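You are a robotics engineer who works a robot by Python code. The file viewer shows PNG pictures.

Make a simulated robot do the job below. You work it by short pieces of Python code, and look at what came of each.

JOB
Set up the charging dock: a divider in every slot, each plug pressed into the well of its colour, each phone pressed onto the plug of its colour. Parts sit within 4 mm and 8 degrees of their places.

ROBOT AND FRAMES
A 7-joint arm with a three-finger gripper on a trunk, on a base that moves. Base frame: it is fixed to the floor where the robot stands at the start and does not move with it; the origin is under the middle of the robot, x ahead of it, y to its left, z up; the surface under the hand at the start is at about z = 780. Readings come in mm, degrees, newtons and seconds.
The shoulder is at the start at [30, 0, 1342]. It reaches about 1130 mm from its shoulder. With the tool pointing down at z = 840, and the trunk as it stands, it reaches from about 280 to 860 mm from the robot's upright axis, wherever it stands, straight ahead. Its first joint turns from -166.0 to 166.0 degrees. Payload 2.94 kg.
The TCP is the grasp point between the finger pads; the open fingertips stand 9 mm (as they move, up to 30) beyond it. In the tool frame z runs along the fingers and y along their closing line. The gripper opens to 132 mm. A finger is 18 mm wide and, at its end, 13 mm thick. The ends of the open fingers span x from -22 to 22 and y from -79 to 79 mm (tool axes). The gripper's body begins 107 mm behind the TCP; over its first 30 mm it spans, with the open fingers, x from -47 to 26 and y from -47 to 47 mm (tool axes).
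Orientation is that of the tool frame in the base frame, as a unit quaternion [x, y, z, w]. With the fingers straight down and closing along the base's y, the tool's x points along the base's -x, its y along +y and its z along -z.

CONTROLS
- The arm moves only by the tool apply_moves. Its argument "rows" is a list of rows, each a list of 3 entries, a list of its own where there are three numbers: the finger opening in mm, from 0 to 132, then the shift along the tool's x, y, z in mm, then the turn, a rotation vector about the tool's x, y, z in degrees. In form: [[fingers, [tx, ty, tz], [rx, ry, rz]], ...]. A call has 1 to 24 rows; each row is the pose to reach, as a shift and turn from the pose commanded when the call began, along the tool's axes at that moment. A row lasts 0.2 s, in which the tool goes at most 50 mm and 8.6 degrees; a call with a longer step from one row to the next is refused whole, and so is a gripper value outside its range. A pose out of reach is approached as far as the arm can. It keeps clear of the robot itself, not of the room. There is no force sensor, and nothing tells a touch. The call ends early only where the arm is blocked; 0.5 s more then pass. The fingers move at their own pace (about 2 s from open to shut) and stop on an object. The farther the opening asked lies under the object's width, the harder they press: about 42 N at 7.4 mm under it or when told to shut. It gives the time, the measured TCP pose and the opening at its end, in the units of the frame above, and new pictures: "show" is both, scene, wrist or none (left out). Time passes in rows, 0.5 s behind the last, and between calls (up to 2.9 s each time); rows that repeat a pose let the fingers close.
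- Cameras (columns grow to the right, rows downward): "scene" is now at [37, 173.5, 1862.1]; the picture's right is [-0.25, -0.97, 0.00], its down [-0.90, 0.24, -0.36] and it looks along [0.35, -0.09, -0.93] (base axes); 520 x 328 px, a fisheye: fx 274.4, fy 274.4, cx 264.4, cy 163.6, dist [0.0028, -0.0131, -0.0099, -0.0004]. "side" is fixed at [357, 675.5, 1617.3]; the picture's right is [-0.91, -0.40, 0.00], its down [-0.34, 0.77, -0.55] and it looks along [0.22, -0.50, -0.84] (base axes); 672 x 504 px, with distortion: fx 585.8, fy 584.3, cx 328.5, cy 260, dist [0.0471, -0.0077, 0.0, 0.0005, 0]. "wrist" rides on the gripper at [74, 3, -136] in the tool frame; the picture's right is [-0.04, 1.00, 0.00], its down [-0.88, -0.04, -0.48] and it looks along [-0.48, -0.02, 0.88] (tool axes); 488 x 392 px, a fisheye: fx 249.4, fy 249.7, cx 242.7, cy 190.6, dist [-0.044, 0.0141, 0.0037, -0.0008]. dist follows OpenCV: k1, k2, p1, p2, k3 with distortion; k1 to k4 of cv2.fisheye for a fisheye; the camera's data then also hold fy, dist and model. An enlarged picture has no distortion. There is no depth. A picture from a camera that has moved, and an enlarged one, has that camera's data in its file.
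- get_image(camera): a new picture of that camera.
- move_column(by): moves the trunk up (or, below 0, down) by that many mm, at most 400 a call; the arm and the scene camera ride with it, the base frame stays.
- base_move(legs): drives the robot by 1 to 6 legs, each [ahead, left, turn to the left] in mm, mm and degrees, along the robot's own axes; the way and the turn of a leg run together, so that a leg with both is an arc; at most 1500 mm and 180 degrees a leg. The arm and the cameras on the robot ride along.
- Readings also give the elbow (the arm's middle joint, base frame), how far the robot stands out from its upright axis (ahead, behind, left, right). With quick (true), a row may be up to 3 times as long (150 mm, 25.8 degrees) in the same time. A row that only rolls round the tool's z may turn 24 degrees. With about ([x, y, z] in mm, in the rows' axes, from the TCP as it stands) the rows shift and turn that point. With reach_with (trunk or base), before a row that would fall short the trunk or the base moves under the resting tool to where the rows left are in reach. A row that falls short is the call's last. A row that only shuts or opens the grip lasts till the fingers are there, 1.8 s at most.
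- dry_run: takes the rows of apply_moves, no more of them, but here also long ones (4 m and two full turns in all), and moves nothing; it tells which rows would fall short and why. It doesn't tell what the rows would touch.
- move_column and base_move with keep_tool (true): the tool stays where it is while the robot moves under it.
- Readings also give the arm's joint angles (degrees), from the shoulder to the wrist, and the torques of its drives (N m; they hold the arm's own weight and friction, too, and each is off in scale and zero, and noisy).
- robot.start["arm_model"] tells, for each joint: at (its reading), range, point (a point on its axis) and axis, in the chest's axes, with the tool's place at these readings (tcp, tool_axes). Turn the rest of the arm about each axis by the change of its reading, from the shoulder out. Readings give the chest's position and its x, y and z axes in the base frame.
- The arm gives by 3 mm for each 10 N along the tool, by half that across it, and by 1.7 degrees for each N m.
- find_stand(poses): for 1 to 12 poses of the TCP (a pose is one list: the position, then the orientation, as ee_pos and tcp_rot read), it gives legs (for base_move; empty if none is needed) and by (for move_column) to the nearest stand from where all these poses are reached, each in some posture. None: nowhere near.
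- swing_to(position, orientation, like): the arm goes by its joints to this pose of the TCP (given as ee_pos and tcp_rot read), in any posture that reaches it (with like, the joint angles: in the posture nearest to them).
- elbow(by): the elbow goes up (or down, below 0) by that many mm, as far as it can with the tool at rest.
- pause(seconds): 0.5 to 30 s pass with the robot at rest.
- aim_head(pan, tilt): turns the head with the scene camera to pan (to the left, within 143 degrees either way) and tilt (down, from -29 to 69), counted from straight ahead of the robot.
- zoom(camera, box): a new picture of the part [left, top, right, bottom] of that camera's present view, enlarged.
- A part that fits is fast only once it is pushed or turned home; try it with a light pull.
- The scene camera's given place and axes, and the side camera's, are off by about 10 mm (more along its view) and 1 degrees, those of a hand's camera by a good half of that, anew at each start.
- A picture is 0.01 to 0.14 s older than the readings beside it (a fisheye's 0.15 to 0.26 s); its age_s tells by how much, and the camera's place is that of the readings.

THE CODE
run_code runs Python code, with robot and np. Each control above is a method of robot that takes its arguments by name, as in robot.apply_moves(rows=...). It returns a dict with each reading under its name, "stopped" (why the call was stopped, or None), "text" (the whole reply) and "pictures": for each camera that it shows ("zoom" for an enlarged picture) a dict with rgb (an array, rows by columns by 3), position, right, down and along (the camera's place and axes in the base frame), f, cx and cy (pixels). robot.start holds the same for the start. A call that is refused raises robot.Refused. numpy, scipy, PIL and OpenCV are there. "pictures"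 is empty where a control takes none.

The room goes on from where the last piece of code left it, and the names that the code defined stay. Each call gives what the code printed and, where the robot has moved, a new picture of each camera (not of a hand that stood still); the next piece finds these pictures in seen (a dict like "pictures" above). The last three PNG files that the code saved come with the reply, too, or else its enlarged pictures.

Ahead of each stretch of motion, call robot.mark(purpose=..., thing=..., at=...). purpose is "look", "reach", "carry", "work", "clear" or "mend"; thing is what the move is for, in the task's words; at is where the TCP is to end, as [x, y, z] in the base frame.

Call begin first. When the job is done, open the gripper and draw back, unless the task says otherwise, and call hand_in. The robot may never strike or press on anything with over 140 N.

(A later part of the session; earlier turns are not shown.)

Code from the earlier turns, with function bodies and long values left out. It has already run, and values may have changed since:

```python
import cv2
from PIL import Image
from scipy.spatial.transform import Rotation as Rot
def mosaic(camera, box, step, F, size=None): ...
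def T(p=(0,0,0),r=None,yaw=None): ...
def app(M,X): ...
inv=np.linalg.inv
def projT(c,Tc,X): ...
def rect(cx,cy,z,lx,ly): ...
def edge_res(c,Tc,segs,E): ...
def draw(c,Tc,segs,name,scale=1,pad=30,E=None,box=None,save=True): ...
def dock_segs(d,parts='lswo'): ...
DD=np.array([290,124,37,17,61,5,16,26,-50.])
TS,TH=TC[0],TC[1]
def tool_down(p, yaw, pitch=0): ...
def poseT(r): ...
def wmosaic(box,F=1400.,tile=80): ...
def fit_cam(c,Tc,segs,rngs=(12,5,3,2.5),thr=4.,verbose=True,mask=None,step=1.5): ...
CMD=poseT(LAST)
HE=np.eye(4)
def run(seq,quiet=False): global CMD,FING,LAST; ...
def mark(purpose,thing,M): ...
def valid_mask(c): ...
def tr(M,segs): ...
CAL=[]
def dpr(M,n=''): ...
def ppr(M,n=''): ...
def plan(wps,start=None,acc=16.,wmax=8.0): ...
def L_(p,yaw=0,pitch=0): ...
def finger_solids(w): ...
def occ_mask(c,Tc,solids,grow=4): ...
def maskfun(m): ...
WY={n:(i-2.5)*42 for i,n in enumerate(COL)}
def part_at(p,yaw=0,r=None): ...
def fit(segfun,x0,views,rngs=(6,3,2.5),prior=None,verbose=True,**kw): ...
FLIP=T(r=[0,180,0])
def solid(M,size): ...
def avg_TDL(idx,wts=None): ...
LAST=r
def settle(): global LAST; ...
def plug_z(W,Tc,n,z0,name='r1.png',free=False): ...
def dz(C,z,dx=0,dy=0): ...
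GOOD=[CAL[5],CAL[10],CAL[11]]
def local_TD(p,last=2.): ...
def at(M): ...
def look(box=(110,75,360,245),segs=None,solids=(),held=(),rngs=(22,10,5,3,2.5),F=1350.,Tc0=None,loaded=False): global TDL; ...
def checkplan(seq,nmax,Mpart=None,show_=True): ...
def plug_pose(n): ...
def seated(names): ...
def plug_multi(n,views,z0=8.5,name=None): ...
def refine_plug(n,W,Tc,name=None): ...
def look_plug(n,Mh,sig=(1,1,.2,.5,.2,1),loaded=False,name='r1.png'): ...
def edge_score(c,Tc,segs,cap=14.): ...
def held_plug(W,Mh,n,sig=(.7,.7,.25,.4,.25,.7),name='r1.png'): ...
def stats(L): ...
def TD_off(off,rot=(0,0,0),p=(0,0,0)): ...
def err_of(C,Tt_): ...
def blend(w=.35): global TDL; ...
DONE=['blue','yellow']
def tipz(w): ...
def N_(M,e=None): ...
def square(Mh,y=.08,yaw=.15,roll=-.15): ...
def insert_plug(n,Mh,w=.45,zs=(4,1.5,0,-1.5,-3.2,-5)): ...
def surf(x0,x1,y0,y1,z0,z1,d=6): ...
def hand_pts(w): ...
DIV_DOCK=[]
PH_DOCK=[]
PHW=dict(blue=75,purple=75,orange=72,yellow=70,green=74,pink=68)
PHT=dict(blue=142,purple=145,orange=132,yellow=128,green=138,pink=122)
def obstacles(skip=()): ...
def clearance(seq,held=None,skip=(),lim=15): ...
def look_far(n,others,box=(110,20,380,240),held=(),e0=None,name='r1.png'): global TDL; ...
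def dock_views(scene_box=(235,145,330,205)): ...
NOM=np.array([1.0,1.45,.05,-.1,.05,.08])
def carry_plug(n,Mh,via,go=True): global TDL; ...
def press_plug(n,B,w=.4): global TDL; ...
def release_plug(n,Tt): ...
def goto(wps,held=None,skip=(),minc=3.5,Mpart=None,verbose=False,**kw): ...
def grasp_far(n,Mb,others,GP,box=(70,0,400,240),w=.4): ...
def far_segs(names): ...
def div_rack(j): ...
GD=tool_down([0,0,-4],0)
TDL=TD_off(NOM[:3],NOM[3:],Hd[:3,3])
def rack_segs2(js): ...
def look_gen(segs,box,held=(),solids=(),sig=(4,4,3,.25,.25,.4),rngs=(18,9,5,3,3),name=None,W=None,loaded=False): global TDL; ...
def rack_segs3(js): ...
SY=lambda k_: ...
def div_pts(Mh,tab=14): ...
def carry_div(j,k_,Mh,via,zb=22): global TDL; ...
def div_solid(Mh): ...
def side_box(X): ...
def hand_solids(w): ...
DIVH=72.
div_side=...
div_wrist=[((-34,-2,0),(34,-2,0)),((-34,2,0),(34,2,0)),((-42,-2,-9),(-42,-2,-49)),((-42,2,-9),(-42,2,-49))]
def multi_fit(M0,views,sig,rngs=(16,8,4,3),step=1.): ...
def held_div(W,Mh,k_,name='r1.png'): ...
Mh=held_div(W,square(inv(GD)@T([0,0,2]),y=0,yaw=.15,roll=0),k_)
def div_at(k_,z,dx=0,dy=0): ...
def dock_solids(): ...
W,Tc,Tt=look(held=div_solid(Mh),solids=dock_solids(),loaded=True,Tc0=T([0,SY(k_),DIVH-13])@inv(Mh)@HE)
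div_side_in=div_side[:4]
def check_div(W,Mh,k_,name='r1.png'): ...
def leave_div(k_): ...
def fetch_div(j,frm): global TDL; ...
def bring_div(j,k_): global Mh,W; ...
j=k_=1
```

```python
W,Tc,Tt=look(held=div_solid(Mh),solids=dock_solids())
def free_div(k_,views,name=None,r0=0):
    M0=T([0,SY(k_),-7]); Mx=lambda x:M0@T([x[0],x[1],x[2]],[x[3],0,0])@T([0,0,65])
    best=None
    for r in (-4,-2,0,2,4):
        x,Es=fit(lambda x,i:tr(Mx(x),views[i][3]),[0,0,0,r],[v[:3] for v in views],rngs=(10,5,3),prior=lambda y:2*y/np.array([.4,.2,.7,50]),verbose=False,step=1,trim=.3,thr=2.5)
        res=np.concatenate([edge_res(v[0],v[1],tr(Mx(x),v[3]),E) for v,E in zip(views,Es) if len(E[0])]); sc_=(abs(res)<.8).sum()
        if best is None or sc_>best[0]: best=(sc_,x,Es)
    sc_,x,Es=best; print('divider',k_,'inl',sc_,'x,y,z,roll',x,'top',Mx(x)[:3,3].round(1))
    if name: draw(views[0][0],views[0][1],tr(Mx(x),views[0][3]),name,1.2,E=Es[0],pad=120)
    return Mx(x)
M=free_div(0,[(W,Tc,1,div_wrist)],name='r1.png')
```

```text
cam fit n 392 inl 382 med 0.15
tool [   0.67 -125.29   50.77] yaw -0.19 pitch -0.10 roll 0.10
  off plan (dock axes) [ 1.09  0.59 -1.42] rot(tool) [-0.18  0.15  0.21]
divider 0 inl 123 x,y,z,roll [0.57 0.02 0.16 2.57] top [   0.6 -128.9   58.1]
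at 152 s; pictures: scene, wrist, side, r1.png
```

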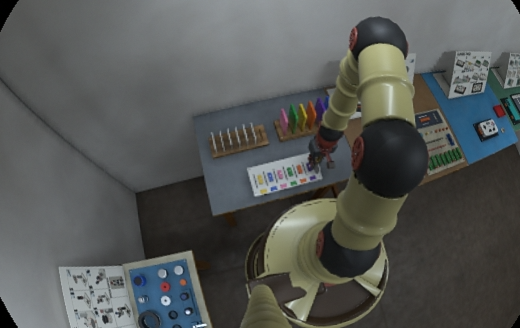

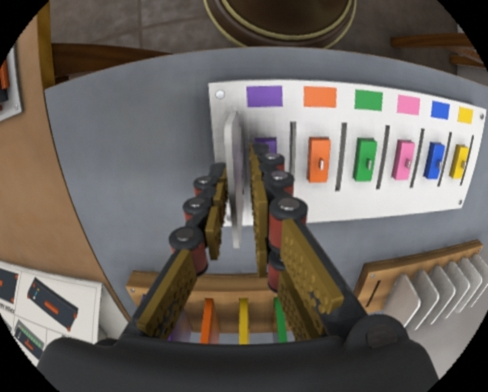

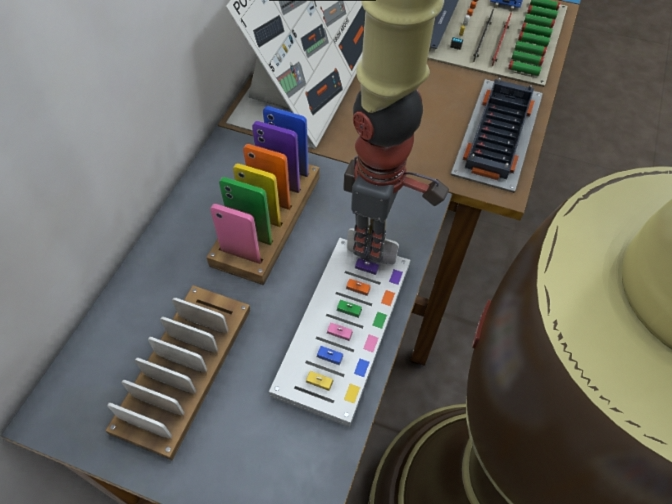

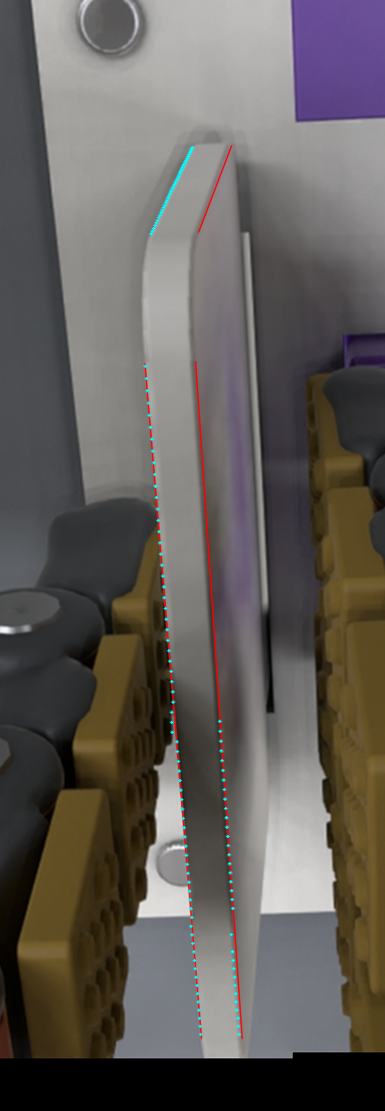

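```python
def fetch_div(j,frm,dy0=0):
    global TDL
    Gd=div_rack(j)@T([0,-.2,0])@GD; y=Gd[1,3]; TDL=TD_off(NOM[:3],NOM[3:],Gd[:3,3]); mark('reach','divider',N_(Gd))
    via=[dict(M=N_(tool_down([95,max(15,(frm+y)/2),116],0)),r=55)] if frm<-30 else []
    seq=plan([dict(M=N_(tool_down([0,frm+dy0,92],0)),v=24),dict(M=N_(tool_down([0,frm+dy0,118],0)),r=14)]+via+[dict(M=N_(tool_down([200,y,114],0)),r=18),dict(M=N_(Gd),v=18)])
    b=clearance(seq); assert len(seq)<22 and all(v[0]>3.4 for v in b.values())
    run(seq+[(.5,seq[-1][1])]); assert 3<LAST['width']<5.5
fetch_div(j,SY(0),-1); bring_div(j,k_)
```

```text
clearances {'hand-div0': (4.5, 2), 'hand-tonguepurple': (10.8, 0), 'hand-rdiv1': (4.8, 12), 'hand-rdiv2': (4.3, 12)}
t 157.4 rows 15 stopped None w 3.8 read-cmd [-0.3 -1.8 -1.8] [-0.13  0.04  0.2 ] tq [0.86, -35.31, -23.32, -5.94, -0.03, -0.12, 0.37]
clearances {'hand-rdiv2': (9.3, 0), 'held-table': (7.3, 0), 'held-plugorange': (10.9, 11), 'held-plugpurple': (11.1, 11), 'held-dock': (5.1, 11)}
t 160.3 rows 12 stopped None w 3.8 read-cmd [-1.4 -4.5  0.5] [0.1  0.16 0.1 ] tq [0.75, -26.0, -18.46, -1.16, 0.07, -0.1, 0.24]
cam fit n 323 inl 322 med 0.11
tool [  1.32 -82.3   71.33] yaw -0.21 pitch -0.17 roll 0.11
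  off plan (dock axes) [ 1.32  1.73 -1.87] rot(tool) [-0.11  0.17  0.11]
[ 2.32  3.18 -1.82  0.01  0.22 -0.03]
dx [-1.19 -0.06 -2.34  0.32  0.06  0.02] inliers [(90, 94), (124, 149)]
divider in hand [-1.19 -0.03  3.46] yaw 0.12 pitch -0.06 roll 0.32
tab end in dock [ -0.15 -81.79   2.79] yaw -0.09 pitch -0.24 roll 0.43
at 161 s; pictures: scene, wrist, side, r1.png
```

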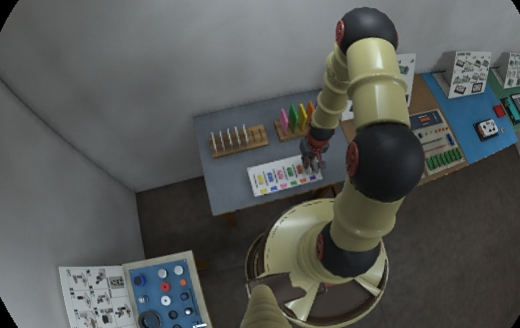

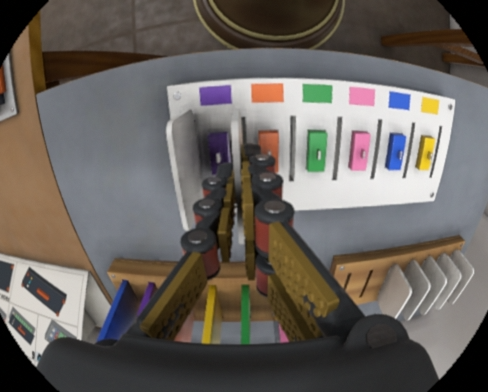

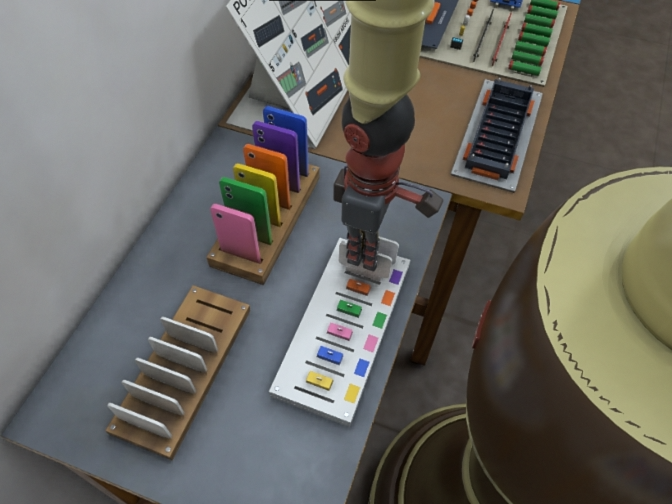

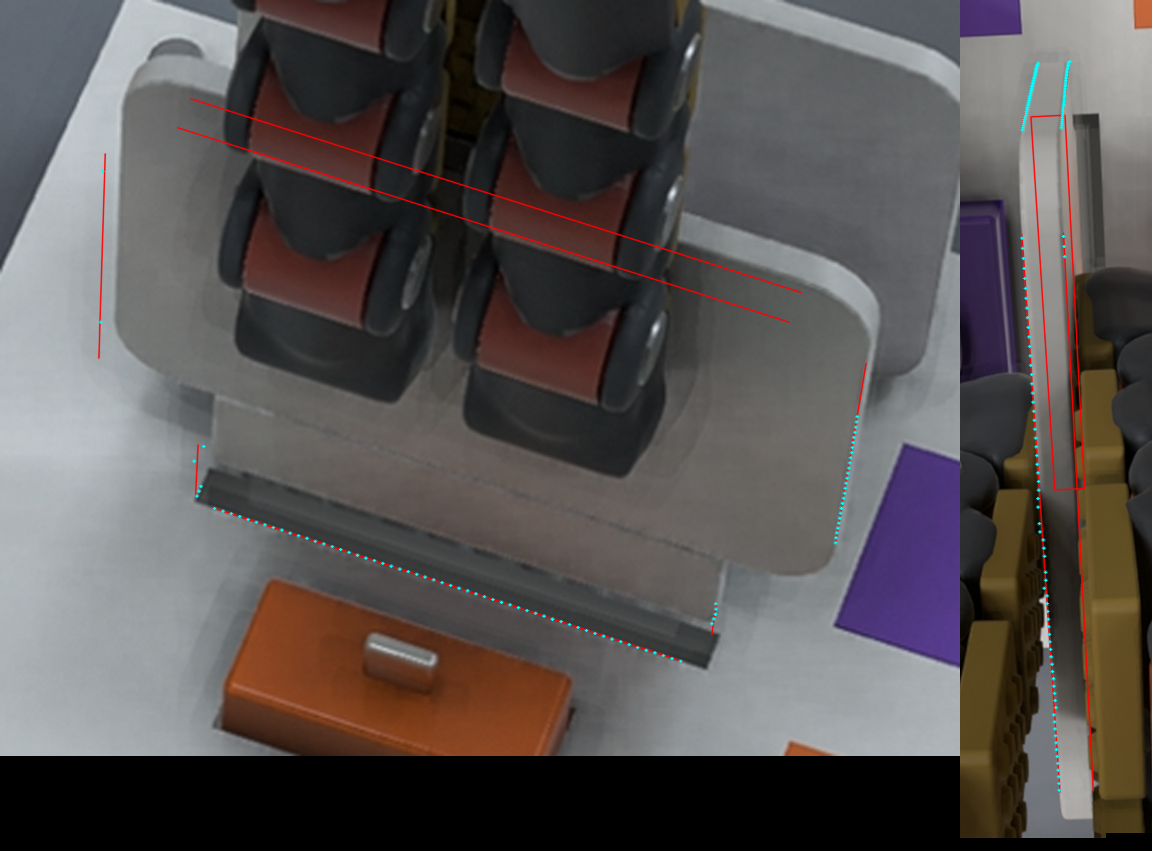

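```python
CAL.pop(); GOOD.pop()
def coarse(W,Tp,segs,mk,rad=6):
    g=cv2.GaussianBlur(W['rgb'].astype(np.float32),(0,0),3.)
    G_=np.sqrt((cv2.Sobel(g,cv2.CV_32F,1,0)**2+cv2.Sobel(g,cv2.CV_32F,0,1)**2).sum(2)); G_=np.sqrt(G_); H_,W_=G_.shape
    X=np.vstack([np.linspace(a,b,max(3,int(np.linalg.norm(np.subtract(a,b))/3)))[1:-1] for a,b in segs])
    X=X[app(inv(Tp@HE),X)[:,2]>30]; U=projT(W,Tp@HE,X); ok=(U[:,0]>60)&(U[:,0]<W_-60)&(U[:,1]>60)&(U[:,1]<H_-60)&mk(U); X=X[ok]
    best=(-1,None)
    for dz_ in (-3,0,3):
        for dx in np.arange(-rad,rad+.1,.5):
            for dy in np.arange(-rad,rad+.1,.5):
                U=projT(W,T([dx,dy,dz_])@Tp@HE,X); s_=G_[np.clip(U[:,1].astype(int),0,H_-1),np.clip(U[:,0].astype(int),0,W_-1)].mean()
                if s_>best[0]: best=(s_,(dx,dy,dz_))
    return T(best[1])@Tp
def look(box=(110,75,360,245),segs=None,solids=(),held=(),rngs=(12,6,3,2.5),F=1350.,Tc0=None,loaded=False,W=None):
    global TDL
    if W is None: settle(); W=wmosaic(box,F=F)
    Tp=inv(TDL)@CMD; Tr=inv(TD_off(NOM[:3],NOM[3:]))@poseT(LAST); T0=Tp.copy(); T0[:3,3]=Tr[:3,3]+[.5,.7,-.7]
    segs=dock_segs(DD) if segs is None else segs
    m=occ_mask(W,HE,finger_solids(LAST['width'])+list(held))|occ_mask(W,T0@HE,solids,12); vm=valid_mask(W)
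    T0=coarse(W,T0,segs,lambda U:maskfun(m)(U)&vm(U),rad=4)
    m=occ_mask(W,HE,finger_solids(LAST['width'])+list(held))|occ_mask(W,T0@HE,solids,8)
    Tc,E,s=fit_cam(W,T0@HE,segs,rngs=rngs,mask=maskfun(m))
    Tt=Tc@inv(HE); dpr(Tt,'tool'); D=inv(Tp)@Tt; CAL.append((CMD.copy(),Tt.copy()))
    print('  off plan',(Tt[:3,3]-Tp[:3,3]).round(2),'rot(tool)',Rot.from_matrix(D[:3,:3]).as_rotvec(degrees=True).round(2),'cam-read',(Tt[:3,3]-Tr[:3,3]).round(1))
    assert np.abs(Tt[:3,3]-Tr[:3,3]).max()<4
    if not loaded: TDL=CMD@inv(Tt); GOOD.append(CAL[-1])
    W['Tc']=Tc; W['E']=E; W['segs']=segs
    return W,Tc,Tt
TDL=TD_off(NOM[:3],NOM[3:],(0,SY(k_),70)); Mh=square(inv(GD)@T([0,0,1.8]),y=.03,yaw=.1,roll=0)
W,Tc,Tt=look(held=div_solid(Mh),solids=dock_solids(),W=W); print(err_of(*CAL[-1]))
Mh=held_div(W,Mh,k_)
```

```text
cam fit n 533 inl 523 med 0.14
tool [  1.36 -87.2   71.54] yaw -0.22 pitch -0.22 roll 0.02
  off plan [ 1.36 -3.18 -1.66] rot(tool) [-0.02  0.22  0.12] cam-read [-0.3  1.  -1.6]
[ 2.36 -1.72 -1.6  -0.08  0.27 -0.04]
dx [-1.16 -0.03 -1.65  0.13 -0.06 -0.01] inliers [(142, 148), (137, 153)]
divider in hand [-1.16 -0.    4.15] yaw 0.09 pitch 0.06 roll 0.13
tab end in dock [  0.01 -87.02   3.7 ] yaw -0.13 pitch -0.16 roll 0.15
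at 161 s; pictures: r1.png
```

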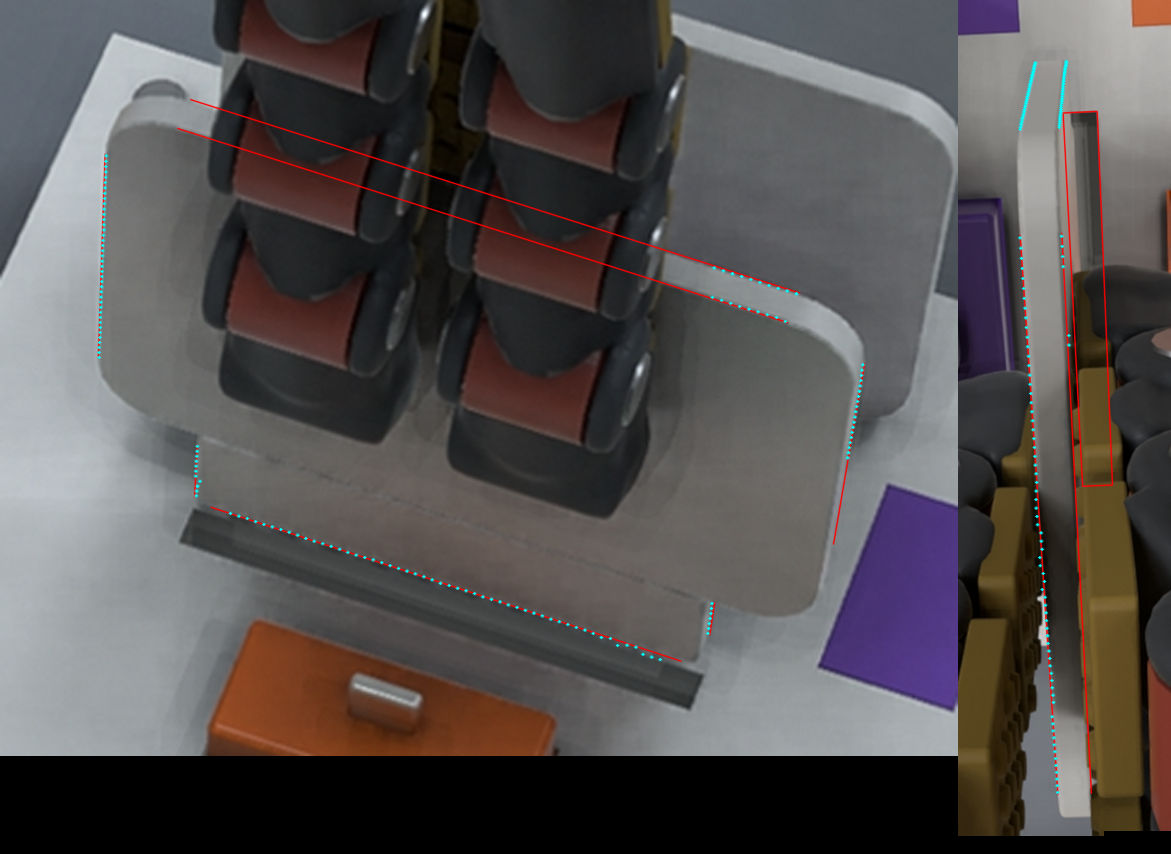

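```python
def tab(Tt): return Tt@Mh@T([0,0,-DIVH])
def enter_div(k_):
    global W
    e=err_of(*GOOD[-1])-NOM
    if np.hypot(e[0],e[1])>1.7:
        z0=tab(GOOD[-1][1])[2,3]; blend(.45)
        run([(.5,div_at(k_,z)) for z in np.linspace(z0,2.8,4)[1:]])
        W,Tc,Tt=look(held=div_solid(Mh),solids=dock_solids()); ppr(tab(Tt),'tab end')
    z0=tab(GOOD[-1][1])[2,3]; blend(.5)
    run([(.5,div_at(k_,z)) for z in (6,3,1.2,-.2,-1.8,-4) if z<z0-1])
    W,Tc,Tt=look(held=div_solid(Mh),solids=dock_solids(),loaded=True); print(err_of(*CAL[-1]))
    M=check_div(W,Mh,k_); B=Tt@M@T([0,0,-DIVH]); return B
B=enter_div(k_)
```

```text
error now [ 2.36 -1.72 -1.6  -0.08  0.27 -0.04] used [ 1.61  0.02 -0.69 -0.09  0.15  0.03]
t 162.3 rows 3 stopped None w 3.8 read-cmd [-1.1 -2.2  1. ] [-0.04  0.32  0.16] tq [0.28, -25.14, -18.95, -1.4, -0.06, -0.03, 0.28]
cam fit n 513 inl 506 med 0.15
tool [  2.31 -84.05  69.82] yaw -0.23 pitch -0.22 roll 0.02
  off plan [ 1.15 -0.05 -0.83] rot(tool) [-0.15  0.17  0.14] cam-read [ 0.6  0.6 -0.7]
tab end [  0.96 -83.87   1.98] yaw -0.14 pitch -0.17 roll 0.15
error now [ 2.77 -0.03 -1.52  0.06  0.31 -0.11] used [ 1.88  0.71 -0.74 -0.02  0.18 -0.01]
t 163.8 rows 3 stopped None w 3.8 read-cmd [1.4 0.3 0.2] [-0.11  0.35  0.2 ] tq [0.53, -25.95, -18.76, -1.76, 0.08, -0.13, 0.24]
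cam fit n 503 inl 491 med 0.15
tool [  1.05 -83.59  63.48] yaw -0.22 pitch -0.21 roll 0.02
  off plan [-0.11  0.42 -0.37] rot(tool) [-0.14  0.15  0.13] cam-read [ 2.1 -0.7 -1.2]
[ 1.76  1.13 -1.09  0.12  0.33 -0.14]
dx [-0.22  0.05 -0.42  0.09  0.12  0.01] inliers [(59, 63), (114, 146)]
divider in hand [-1.38  0.05  3.73] yaw 0.10 pitch -0.07 roll 0.22
tab end in dock [ -0.66 -83.23  -4.78] yaw -0.12 pitch -0.27 roll 0.24
at 164 s; pictures: scene, wrist, side, r1.png
```

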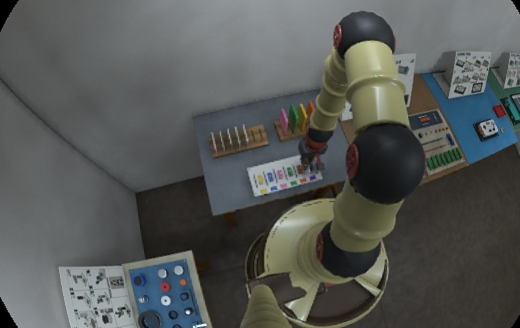

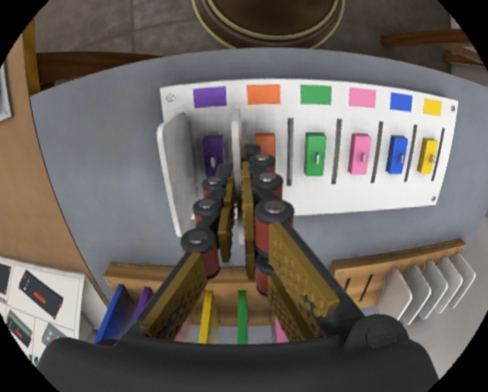

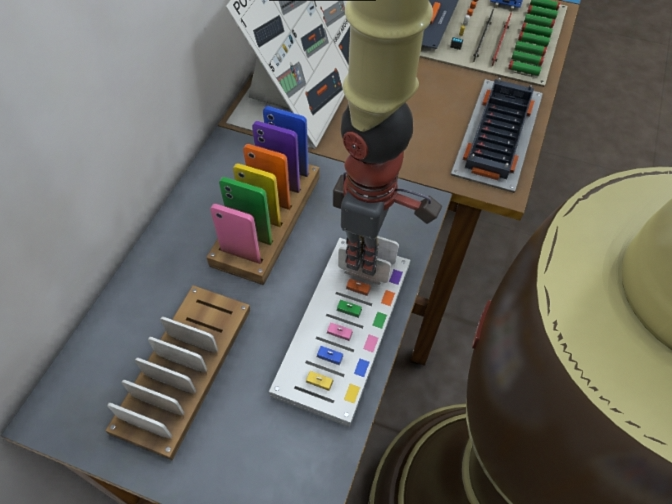

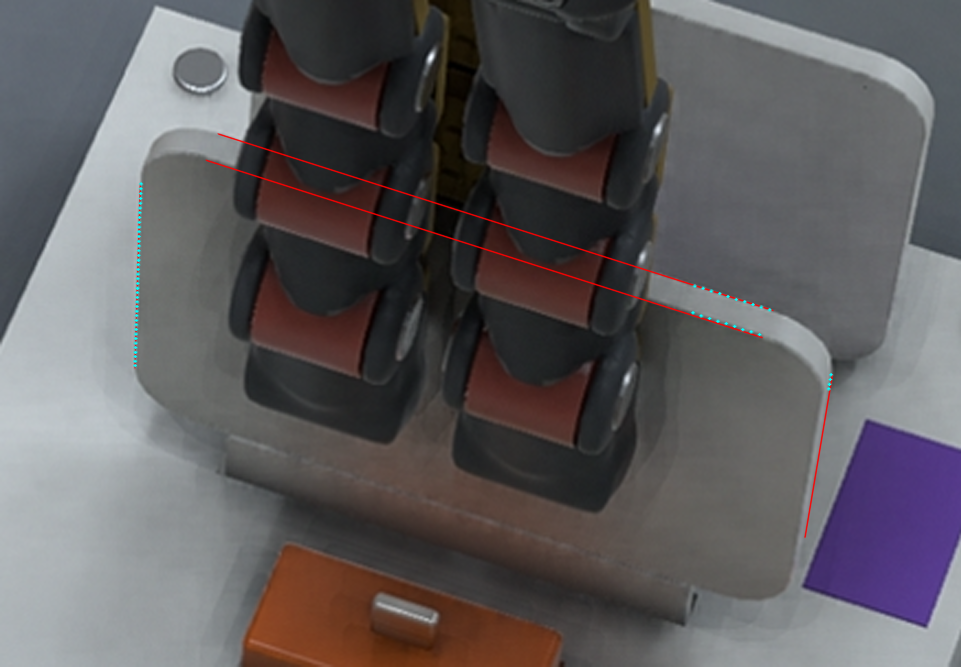

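```python
def seat_div(k_):
    global TDL
    e=.3*err_of(*CAL[-1])+.7*NOM; e[2]=NOM[2]; TDL=TD_off(e[:3],e[3:],(0,SY(k_),55))
    mark('work','divider',div_at(k_,-14)); A=div_at(k_,-14.3)
    run([(.5,div_at(k_,z)) for z in (-8,-12,-15,-16.5)]+[(.5,A)])
    mark('clear','divider',L_([0,SY(k_),100])); run([(17,A)]); DIV_DOCK.append(k_)
def fetch_div(j,frm):
    global TDL
    Gd=div_rack(j)@T([0,-.2,0])@GD; y=Gd[1,3]; TDL=TD_off(NOM[:3],NOM[3:],Gd[:3,3]); mark('reach','divider',N_(Gd))
    via=[dict(M=N_(tool_down([95,max(15,(frm+y)/2),116],0)),r=55)] if frm<-30 else []
    seq=plan([dict(M=N_(tool_down([0,frm,92],0)),v=24),dict(M=N_(tool_down([0,frm,118],0)),r=14)]+via+[dict(M=N_(tool_down([200,y,116],0)),r=18),dict(M=N_(Gd),v=16)])
    seq=[(12. if (inv(TDL)@M)[2,3]<76 and (inv(TDL)@M)[0,3]>150 else f,M) for f,M in seq]
    b=clearance(seq); assert len(seq)<22 and all(v[0]>3.2 for v in b.values())
    run(seq+[(.5,seq[-1][1])]); assert 3<LAST['width']<5.5
def bring_div(j,k_):
    global Mh,W
    Mh=square(inv(GD)@T([0,0,1.]),y=.03,yaw=.1,roll=0)
    via=[dict(M=N_(tool_down([85,max(12,(SY(k_)+150+(j-3)*34)/2),104],0)),r=55)] if SY(k_)<-30 else []
    carry_div(j,k_,Mh,via,zb=21)
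    W,Tc,Tt=look(held=div_solid(Mh),solids=dock_solids()); print(err_of(*CAL[-1]))
    Mh=held_div(W,Mh,k_)
seat_div(1); j=k_=2
fetch_div(j,SY(1)); bring_div(j,k_)
```

```text
t 165.8 rows 5 stopped None w 3.8 read-cmd [-1.  -0.3 -2.9] [-0.1   0.19  0.17] tq [0.37, -26.53, -18.07, -3.18, -0.15, -0.4, 0.36]
t 166.9 rows 1 stopped None w 16.9 read-cmd [-1.   0.4 -0. ] [-0.1   0.19  0.06] tq [0.19, -25.62, -19.06, -1.4, -0.16, -0.16, 0.32]
clearances {'hand-div0': (11.2, 1), 'hand-div1': (6.3, 0), 'hand-tonguepurple': (12.1, 0), 'hand-tongueorange': (11.9, 0), 'hand-rdiv2': (3.8, 12), 'hand-rdiv3': (5.3, 13)}
t 172.0 rows 16 stopped None w 3.7 read-cmd [-0.3 -1.2  0. ] [-0.13  0.16  0.2 ] tq [0.68, -35.2, -24.03, -6.49, 0.08, -0.15, 0.32]
clearances {'hand-rdiv3': (9.4, 1), 'held-table': (6.4, 0), 'held-pluggreen': (10.9, 11), 'held-plugorange': (11.1, 11), 'held-dock': (7.1, 11)}
t 174.8 rows 12 stopped None w 3.7 read-cmd [-0.7  0.7 -0.4] [ 0.1   0.16 -0.02] tq [0.23, -24.85, -19.13, -1.41, 0.04, -0.13, 0.29]
cam fit n 620 inl 610 med 0.15
tool [  0.65 -41.62  76.04] yaw -0.15 pitch -0.09 roll -0.08
  off plan [0.65 0.41 0.04] rot(tool) [0.08 0.09 0.05] cam-read [-0.1 -0.2 -0.3]
[ 1.65  1.85  0.1  -0.18  0.14  0.03]
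dx [-1.36 -0.03 -0.05  0.16  0.08 -0.01] inliers [(116, 139), (131, 152)]
divider in hand [-1.36  0.    4.95] yaw 0.09 pitch -0.08 roll 0.16
tab end in dock [ -0.91 -41.51   8.99] yaw -0.06 pitch -0.17 roll 0.08
at 175 s; pictures: scene, wrist, side, r1.png
```

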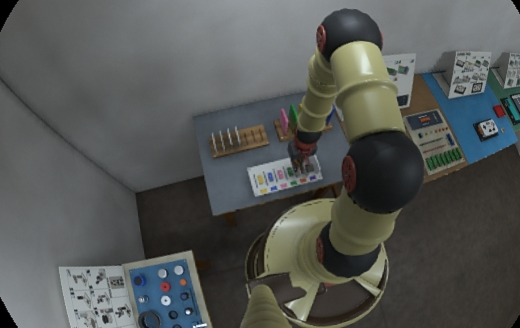

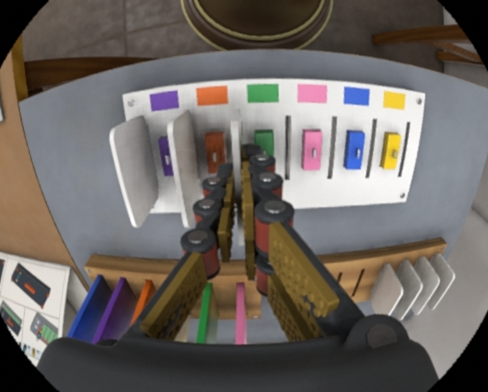

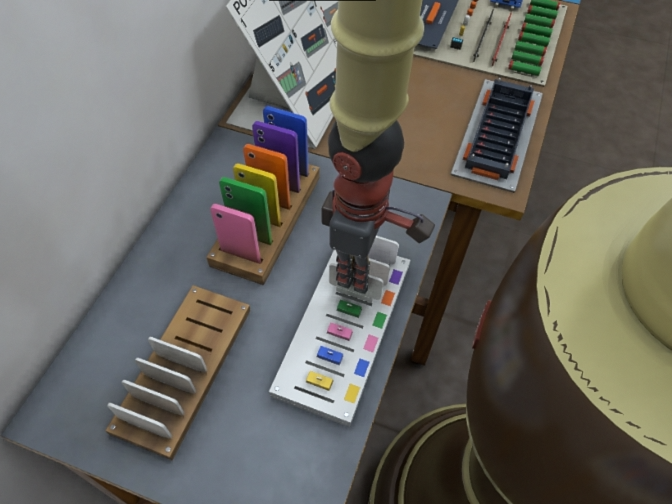

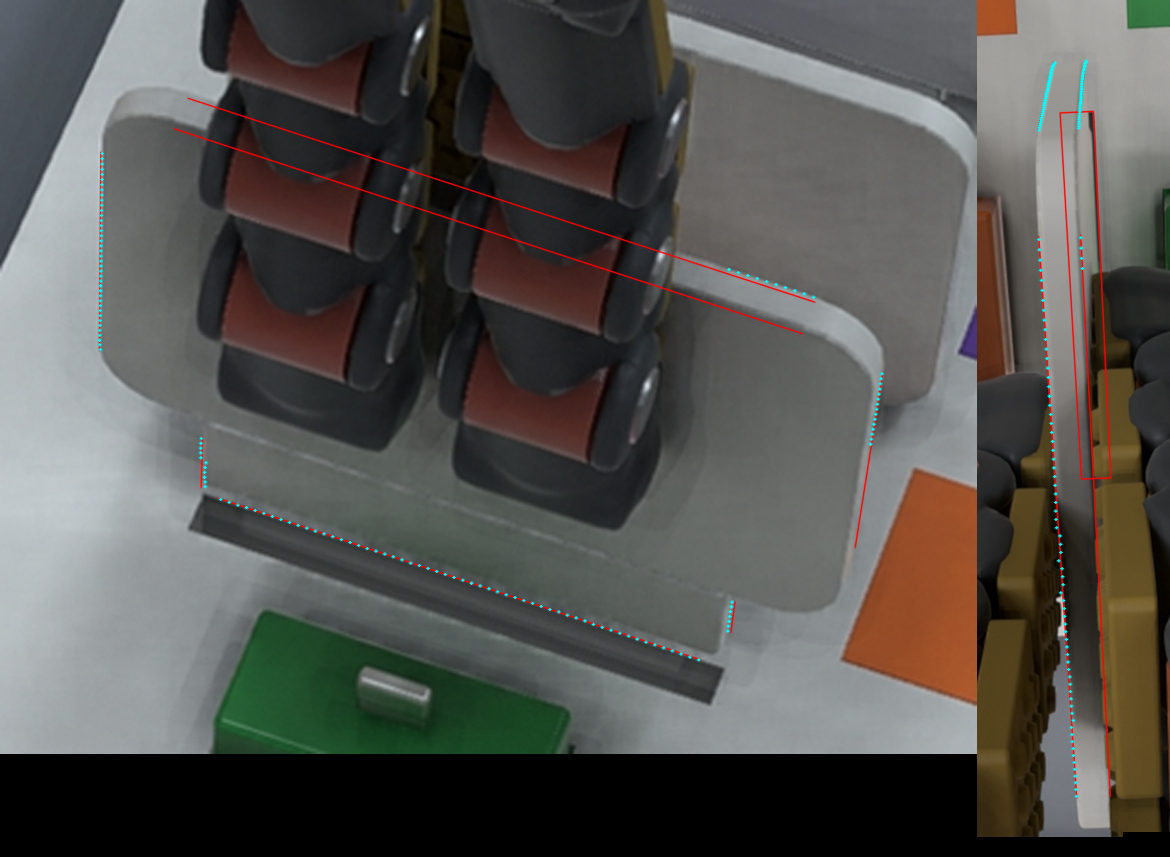

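```python
div_side=[div_side[i] for i in (0,1,2,3,5,6)]
Mh=held_div(W,square(Mh@T([0,0,1]),y=.03,yaw=.1,roll=0),k_,name='r2.png')
B=enter_div(k_)
```

```text
dx [-0.02  0.03  0.06  0.03 -0.06 -0.01] inliers [(77, 91), (134, 155)]
divider in hand [-1.38  0.06  6.01] yaw 0.09 pitch -0.02 roll 0.03
tab end in dock [ -0.86 -41.62  10.06] yaw -0.06 pitch -0.11 roll -0.05
error now [ 1.65  1.85  0.1  -0.18  0.14  0.03] used [ 1.33  1.65  0.07 -0.14  0.09  0.06]
t 177.0 rows 6 stopped None w 3.7 read-cmd [-0.8 -0.1 -1.1] [0.11 0.23 0.02] tq [1.18, -24.13, -19.79, -1.65, -0.09, -0.26, 0.35]
cam fit n 598 inl 587 med 0.17
tool [  1.54 -42.49  62.02] yaw -0.13 pitch -0.11 roll -0.09
  off plan [ 0.16 -0.42  0.03] rot(tool) [0.06 0.14 0.05] cam-read [-0.5 -0.3 -1.1]
[ 1.46  1.19  0.11 -0.2   0.23  0.01]
dx [-0.16 -0.06  0.07  0.26  0.01  0.02] inliers [(56, 65), (119, 152)]
divider in hand [-1.54  0.    6.08] yaw 0.11 pitch -0.03 roll 0.29
tab end in dock [ -0.18 -42.22  -3.9 ] yaw -0.03 pitch -0.15 roll 0.20
at 177 s; pictures: scene, wrist, side, r2.png, r1.png
```

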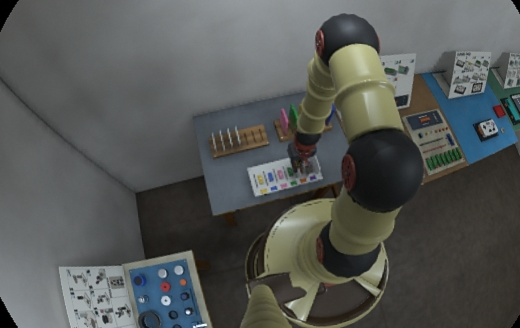

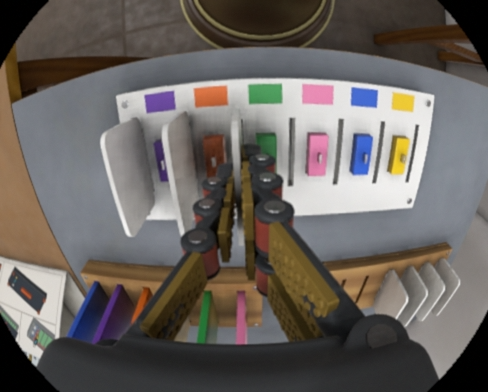

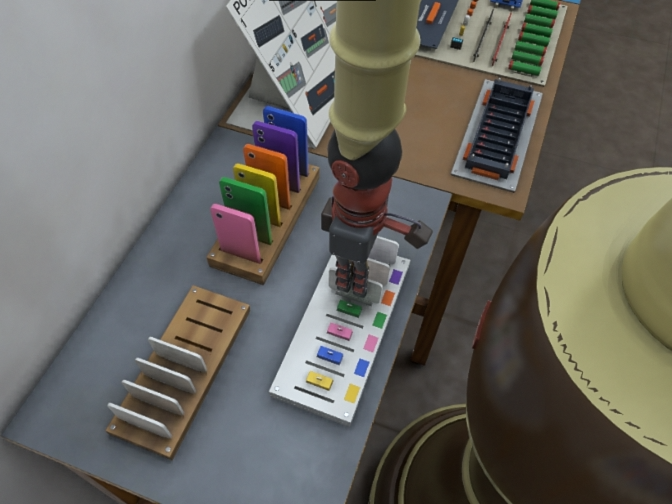

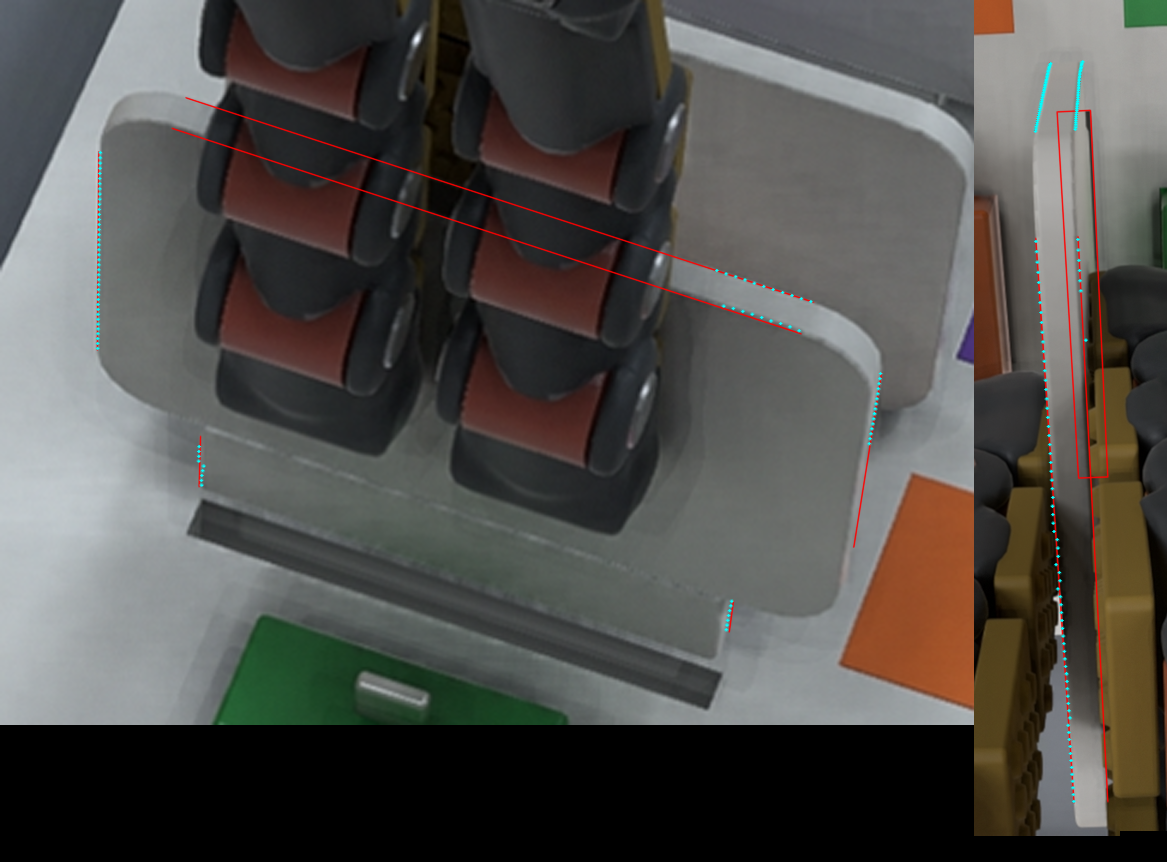

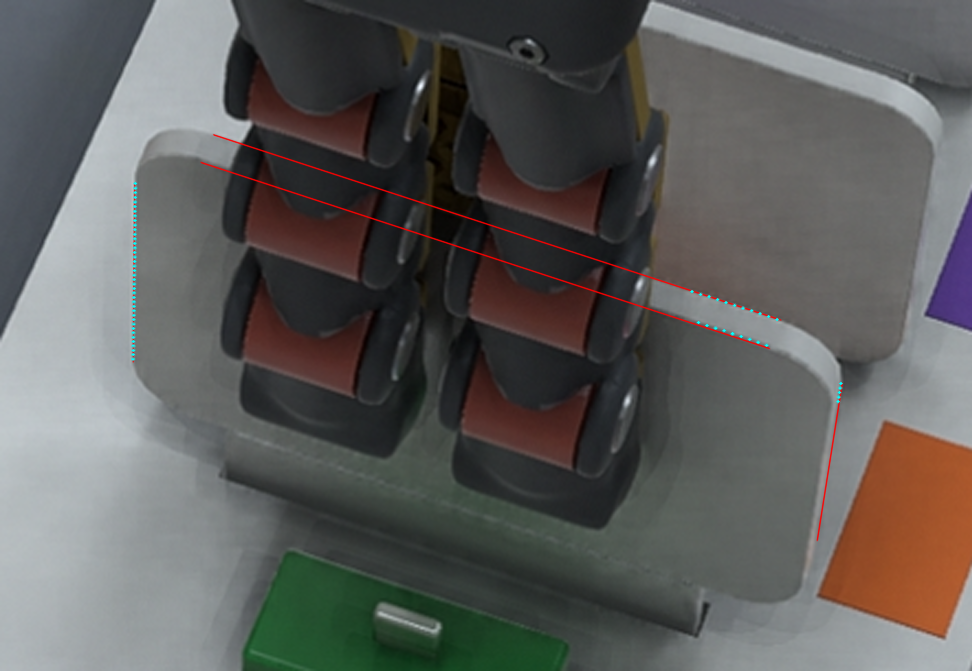

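```python
def held_div(W,Mh,k_,name='r2.png'):
    Tt=W['Tc']@inv(HE); ms=mosaic('side',side_box(app(Tt@Mh,[0,0,-36])),(112,84),3500.); Ts=inv(Tt)@TS
    m1=maskfun(occ_mask(ms,Ts,[S for i,S in enumerate(hand_solids(4)) if i not in (6,7,8)],3)); m2=maskfun(occ_mask(W,HE,finger_solids(4.5)[:6],0))
    best=None
    for dx in (-1.5,0,1.5):
        for dz_ in (-1.5,1.2):
            import io,contextlib
            with contextlib.redirect_stdout(io.StringIO()):
                M,Es=multi_fit(Mh@T([dx,0,dz_]),[(ms,Ts,div_side,m1,.6),(W,HE,div_wrist,m2,.4)],sig=(2,.12,2,.4,.5,.25),rngs=(9,5,3))
            sc_=(abs(edge_res(ms,Ts,tr(M,div_side),Es[0]))<.8).sum()
            if best is None or sc_>best[0]: best=(sc_,M,Es)
    sc_,Mh,Es=best; print('side inliers',sc_)
    ppr(FLIP@Mh,'divider in hand'); ppr(Tt@Mh@T([0,0,-DIVH]),'tab end in dock')
    if name:
        a=draw(ms,Ts,tr(Mh,div_side),'',1.8,E=Es[0],pad=50,save=False); b=draw(W,HE,tr(Mh,div_wrist)+tr(inv(Tt),rect(0,SY(k_),0,61,5)),'',.75,E=Es[1],pad=60,save=False)
        H_=max(a.shape[0],b.shape[0]); pad=lambda im:np.pad(im,((0,H_-im.shape[0]),(0,0),(0,0))); Image.fromarray(np.hstack([pad(a),pad(b)])).save(name)
    assert sc_>40
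    return Mh
def cycle_div(k):
    global j,k_,B
    assert B[2,3]<-2.5
    seat_div(k-1); j=k_=k
    fetch_div(j,SY(k-1)); bring_div(j,k_); B=enter_div(k_)
cycle_div(3)
```

```text
t 178.6 rows 5 stopped None w 3.7 read-cmd [-0.  -1.5 -2.4] [0.1  0.24 0.02] tq [0.86, -24.93, -19.17, -2.19, 0.04, -0.2, 0.3]
t 179.6 rows 1 stopped None w 16.9 read-cmd [ 0.1 -1.9 -2. ] [0.09 0.36 0.02] tq [0.61, -24.18, -19.67, -1.43, -0.13, -0.09, 0.33]
clearances {'hand-div1': (11.1, 0), 'hand-div2': (6.3, 2), 'hand-tonguegreen': (10.0, 0), 'hand-tongueorange': (10.0, 0), 'hand-rdiv3': (3.8, 12), 'hand-rdiv4': (5.3, 13)}
t 184.0 rows 16 stopped None w 4.2 read-cmd [-1.5 -1.3 -1. ] [0.21 0.17 0.08] tq [0.66, -34.59, -25.05, -7.16, -0.02, -0.01, 0.32]
clearances {'hand-rdiv4': (9.1, 1), 'held-table': (6.3, 0), 'held-pluggreen': (11.1, 11), 'held-plugpink': (10.9, 11), 'held-dock': (7.0, 11)}
t 186.9 rows 12 stopped None w 4.2 read-cmd [ 1.8 -1.9 -0.6] [ 0.21  0.05 -0.02] tq [0.81, -23.43, -19.42, -1.62, 0.09, -0.15, 0.24]
cam fit n 692 inl 686 med 0.15
tool [-2.08 -1.4  76.71] yaw -0.14 pitch -0.07 roll -0.10
  off plan [-2.08 -1.37  0.71] rot(tool) [0.1  0.07 0.04] cam-read [-0.7  0.5  0. ]
[-1.08  0.08  0.76 -0.2   0.12  0.04]
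side inliers 73
divider in hand [-0.99  0.    5.23] yaw 0.10 pitch 0.16 roll -0.01
tab end in dock [-2.96 -1.52  9.94] yaw -0.05 pitch 0.08 roll -0.11
error now [-1.08  0.08  0.76 -0.2   0.12  0.04] used [ 0.06  0.83  0.37 -0.14  0.08  0.06]
t 188.3 rows 3 stopped None w 4.2 read-cmd [ 2.7 -2.5 -2.1] [ 0.27 -0.07  0.01] tq [0.2, -23.61, -20.04, -1.97, 0.09, 0.01, 0.38]
cam fit n 668 inl 651 med 0.15
tool [ 1.29 -0.19 69.64] yaw -0.14 pitch -0.05 roll -0.09
  off plan [ 0.32 -0.18  0.08] rot(tool) [ 0.1  -0.1   0.04] cam-read [ 1.8  1.2 -1.8]
tab end [ 0.43 -0.3   2.88] yaw -0.04 pitch 0.10 roll -0.10
error now [ 0.37  0.63  0.44 -0.25 -0.02  0.02] used [ 0.68  1.04  0.25 -0.17  0.02  0.05]
t 190.1 rows 4 stopped None w 4.2 read-cmd [ 0.6 -1.5 -2.7] [ 0.3  -0.02  0.02] tq [0.62, -23.83, -19.19, -1.57, -0.07, -0.12, 0.33]
cam fit n 646 inl 636 med 0.16
tool [ 0.23 -0.38 63.71] yaw -0.14 pitch -0.05 roll -0.09
  off plan [-0.75 -0.37  0.94] rot(tool) [ 0.1  -0.11  0.05] cam-read [-0.5  0.6 -1.6]
[-0.07  0.65  1.19 -0.28 -0.09 -0.  ]
dx [ 0.78  0.04 -0.31 -0.23 -0.18  0.07] inliers [(41, 53), (142, 153)]
divider in hand [-0.21  0.05  4.93] yaw 0.17 pitch 0.34 roll -0.24
tab end in dock [ 0.38 -0.74 -3.37] yaw 0.02 pitch 0.29 roll -0.33
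at 191 s; pictures: scene, wrist, side, r2.png, r1.png
```

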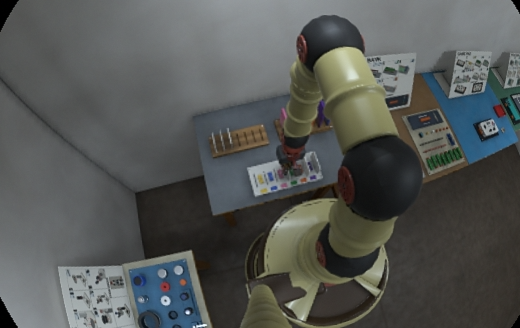

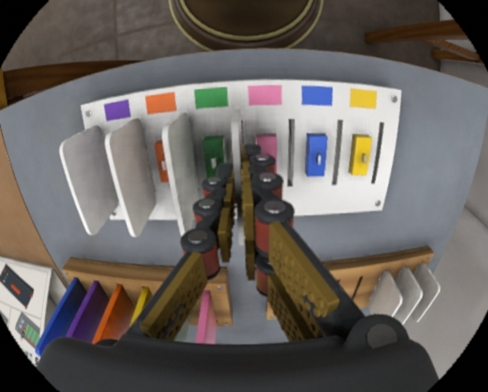

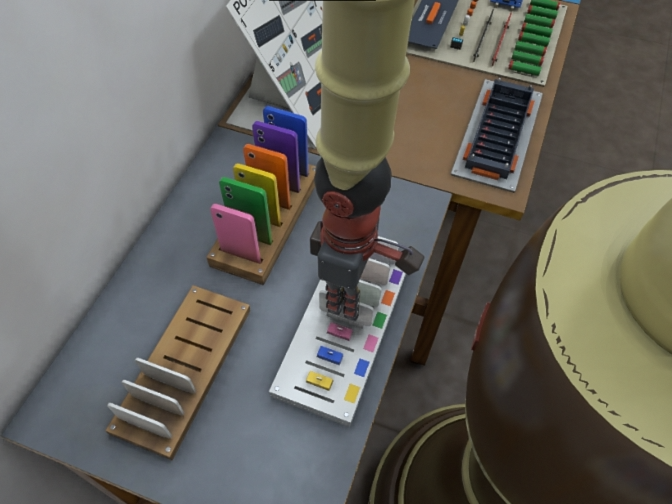

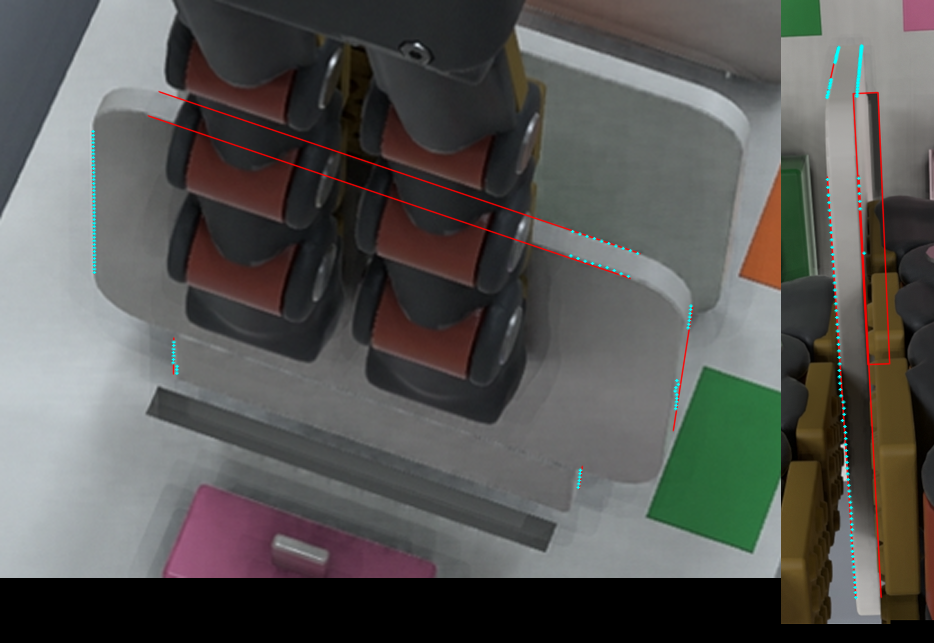

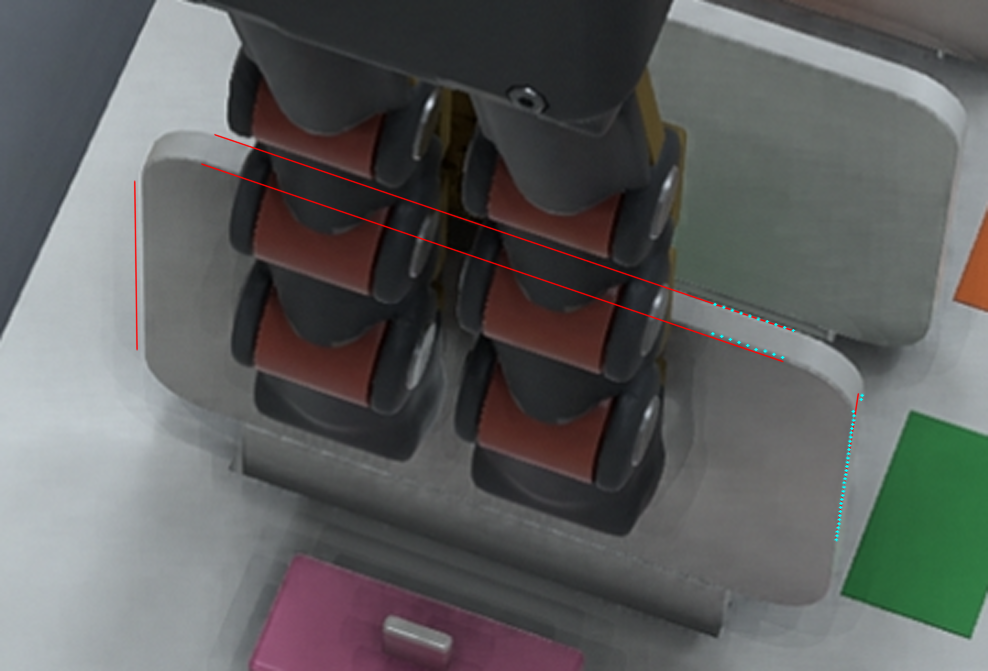

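```python
cycle_div(4)
```

```text
t 191.7 rows 5 stopped None w 4.2 read-cmd [-0.8 -0.4 -1.1] [ 0.16 -0.03  0.01] tq [0.38, -24.44, -19.53, -2.48, -0.04, -0.22, 0.34]
t 192.9 rows 1 stopped None w 16.9 read-cmd [-1.2 -0.7 -1.2] [0.27 0.08 0.01] tq [0.83, -23.64, -19.31, -1.69, -0.07, 0.0, 0.28]
clearances {'hand-div2': (11.3, 1), 'hand-div3': (6.1, 0), 'hand-tonguegreen': (10.9, 0), 'hand-tonguepink': (11.0, 0), 'hand-rdiv4': (3.8, 12), 'hand-rdiv5': (5.3, 12)}
t 197.2 rows 15 stopped None w 3.8 read-cmd [ 3.9  1.1 -1.2] [-0.25  0.16 -0.03] tq [0.32, -34.69, -24.94, -7.32, 0.02, -0.06, 0.27]
clearances {'hand-rdiv5': (9.3, 1), 'held-table': (6.2, 0), 'held-plugblue': (10.9, 11), 'held-plugpink': (11.1, 11), 'held-dock': (6.9, 11)}
t 200.2 rows 12 stopped None w 3.8 read-cmd [ 1.5 -0.6  2.1] [ 0.11 -0.18 -0.13] tq [0.13, -22.5, -19.53, -2.47, 0.06, 0.04, 0.32]
cam fit n 704 inl 694 med 0.15
tool [-0.68 42.02 74.17] yaw -0.04 pitch 0.01 roll -0.05
  off plan [-0.68  0.05 -1.83] rot(tool) [ 0.05 -0.01 -0.06] cam-read [0.4 0.5 0.4]
[ 0.32  1.5  -1.78 -0.15  0.04  0.14]
side inliers 66
divider in hand [2.94 0.12 3.87] yaw 0.05 pitch -0.17 roll -0.08
tab end in dock [ 2.07 41.98  6.04] yaw 0.01 pitch -0.15 roll -0.13
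error now [ 0.32  1.5  -1.78 -0.15  0.04  0.14] used [ 0.66  1.48 -0.87 -0.13  0.04  0.11]
t 202.0 rows 5 stopped None w 3.8 read-cmd [ 1.4 -0.6 -2. ] [ 0.32  0.1  -0.11] tq [1.04, -23.43, -19.68, -2.17, 0.13, -0.11, 0.14]
cam fit n 688 inl 677 med 0.17
tool [-2.75 41.48 64.56] yaw -0.07 pitch 0.01 roll -0.05
  off plan [ 0.18 -0.4   0.45] rot(tool) [0.13 0.15 0.02] cam-read [ 1.3  0.1 -2.4]
[ 0.83  1.05 -0.41 -0.26  0.2   0.09]
dx [ 0.02 -0.06  0.74  0.14 -0.08 -0.02] inliers [(63, 69), (109, 141)]
divider in hand [2.96 0.07 4.62] yaw 0.03 pitch -0.09 roll 0.06
tab end in dock [ 0.11 41.56 -2.82] yaw -0.04 pitch -0.07 roll 0.01
at 202 s; pictures: scene, wrist, side, r2.png, r1.png
```

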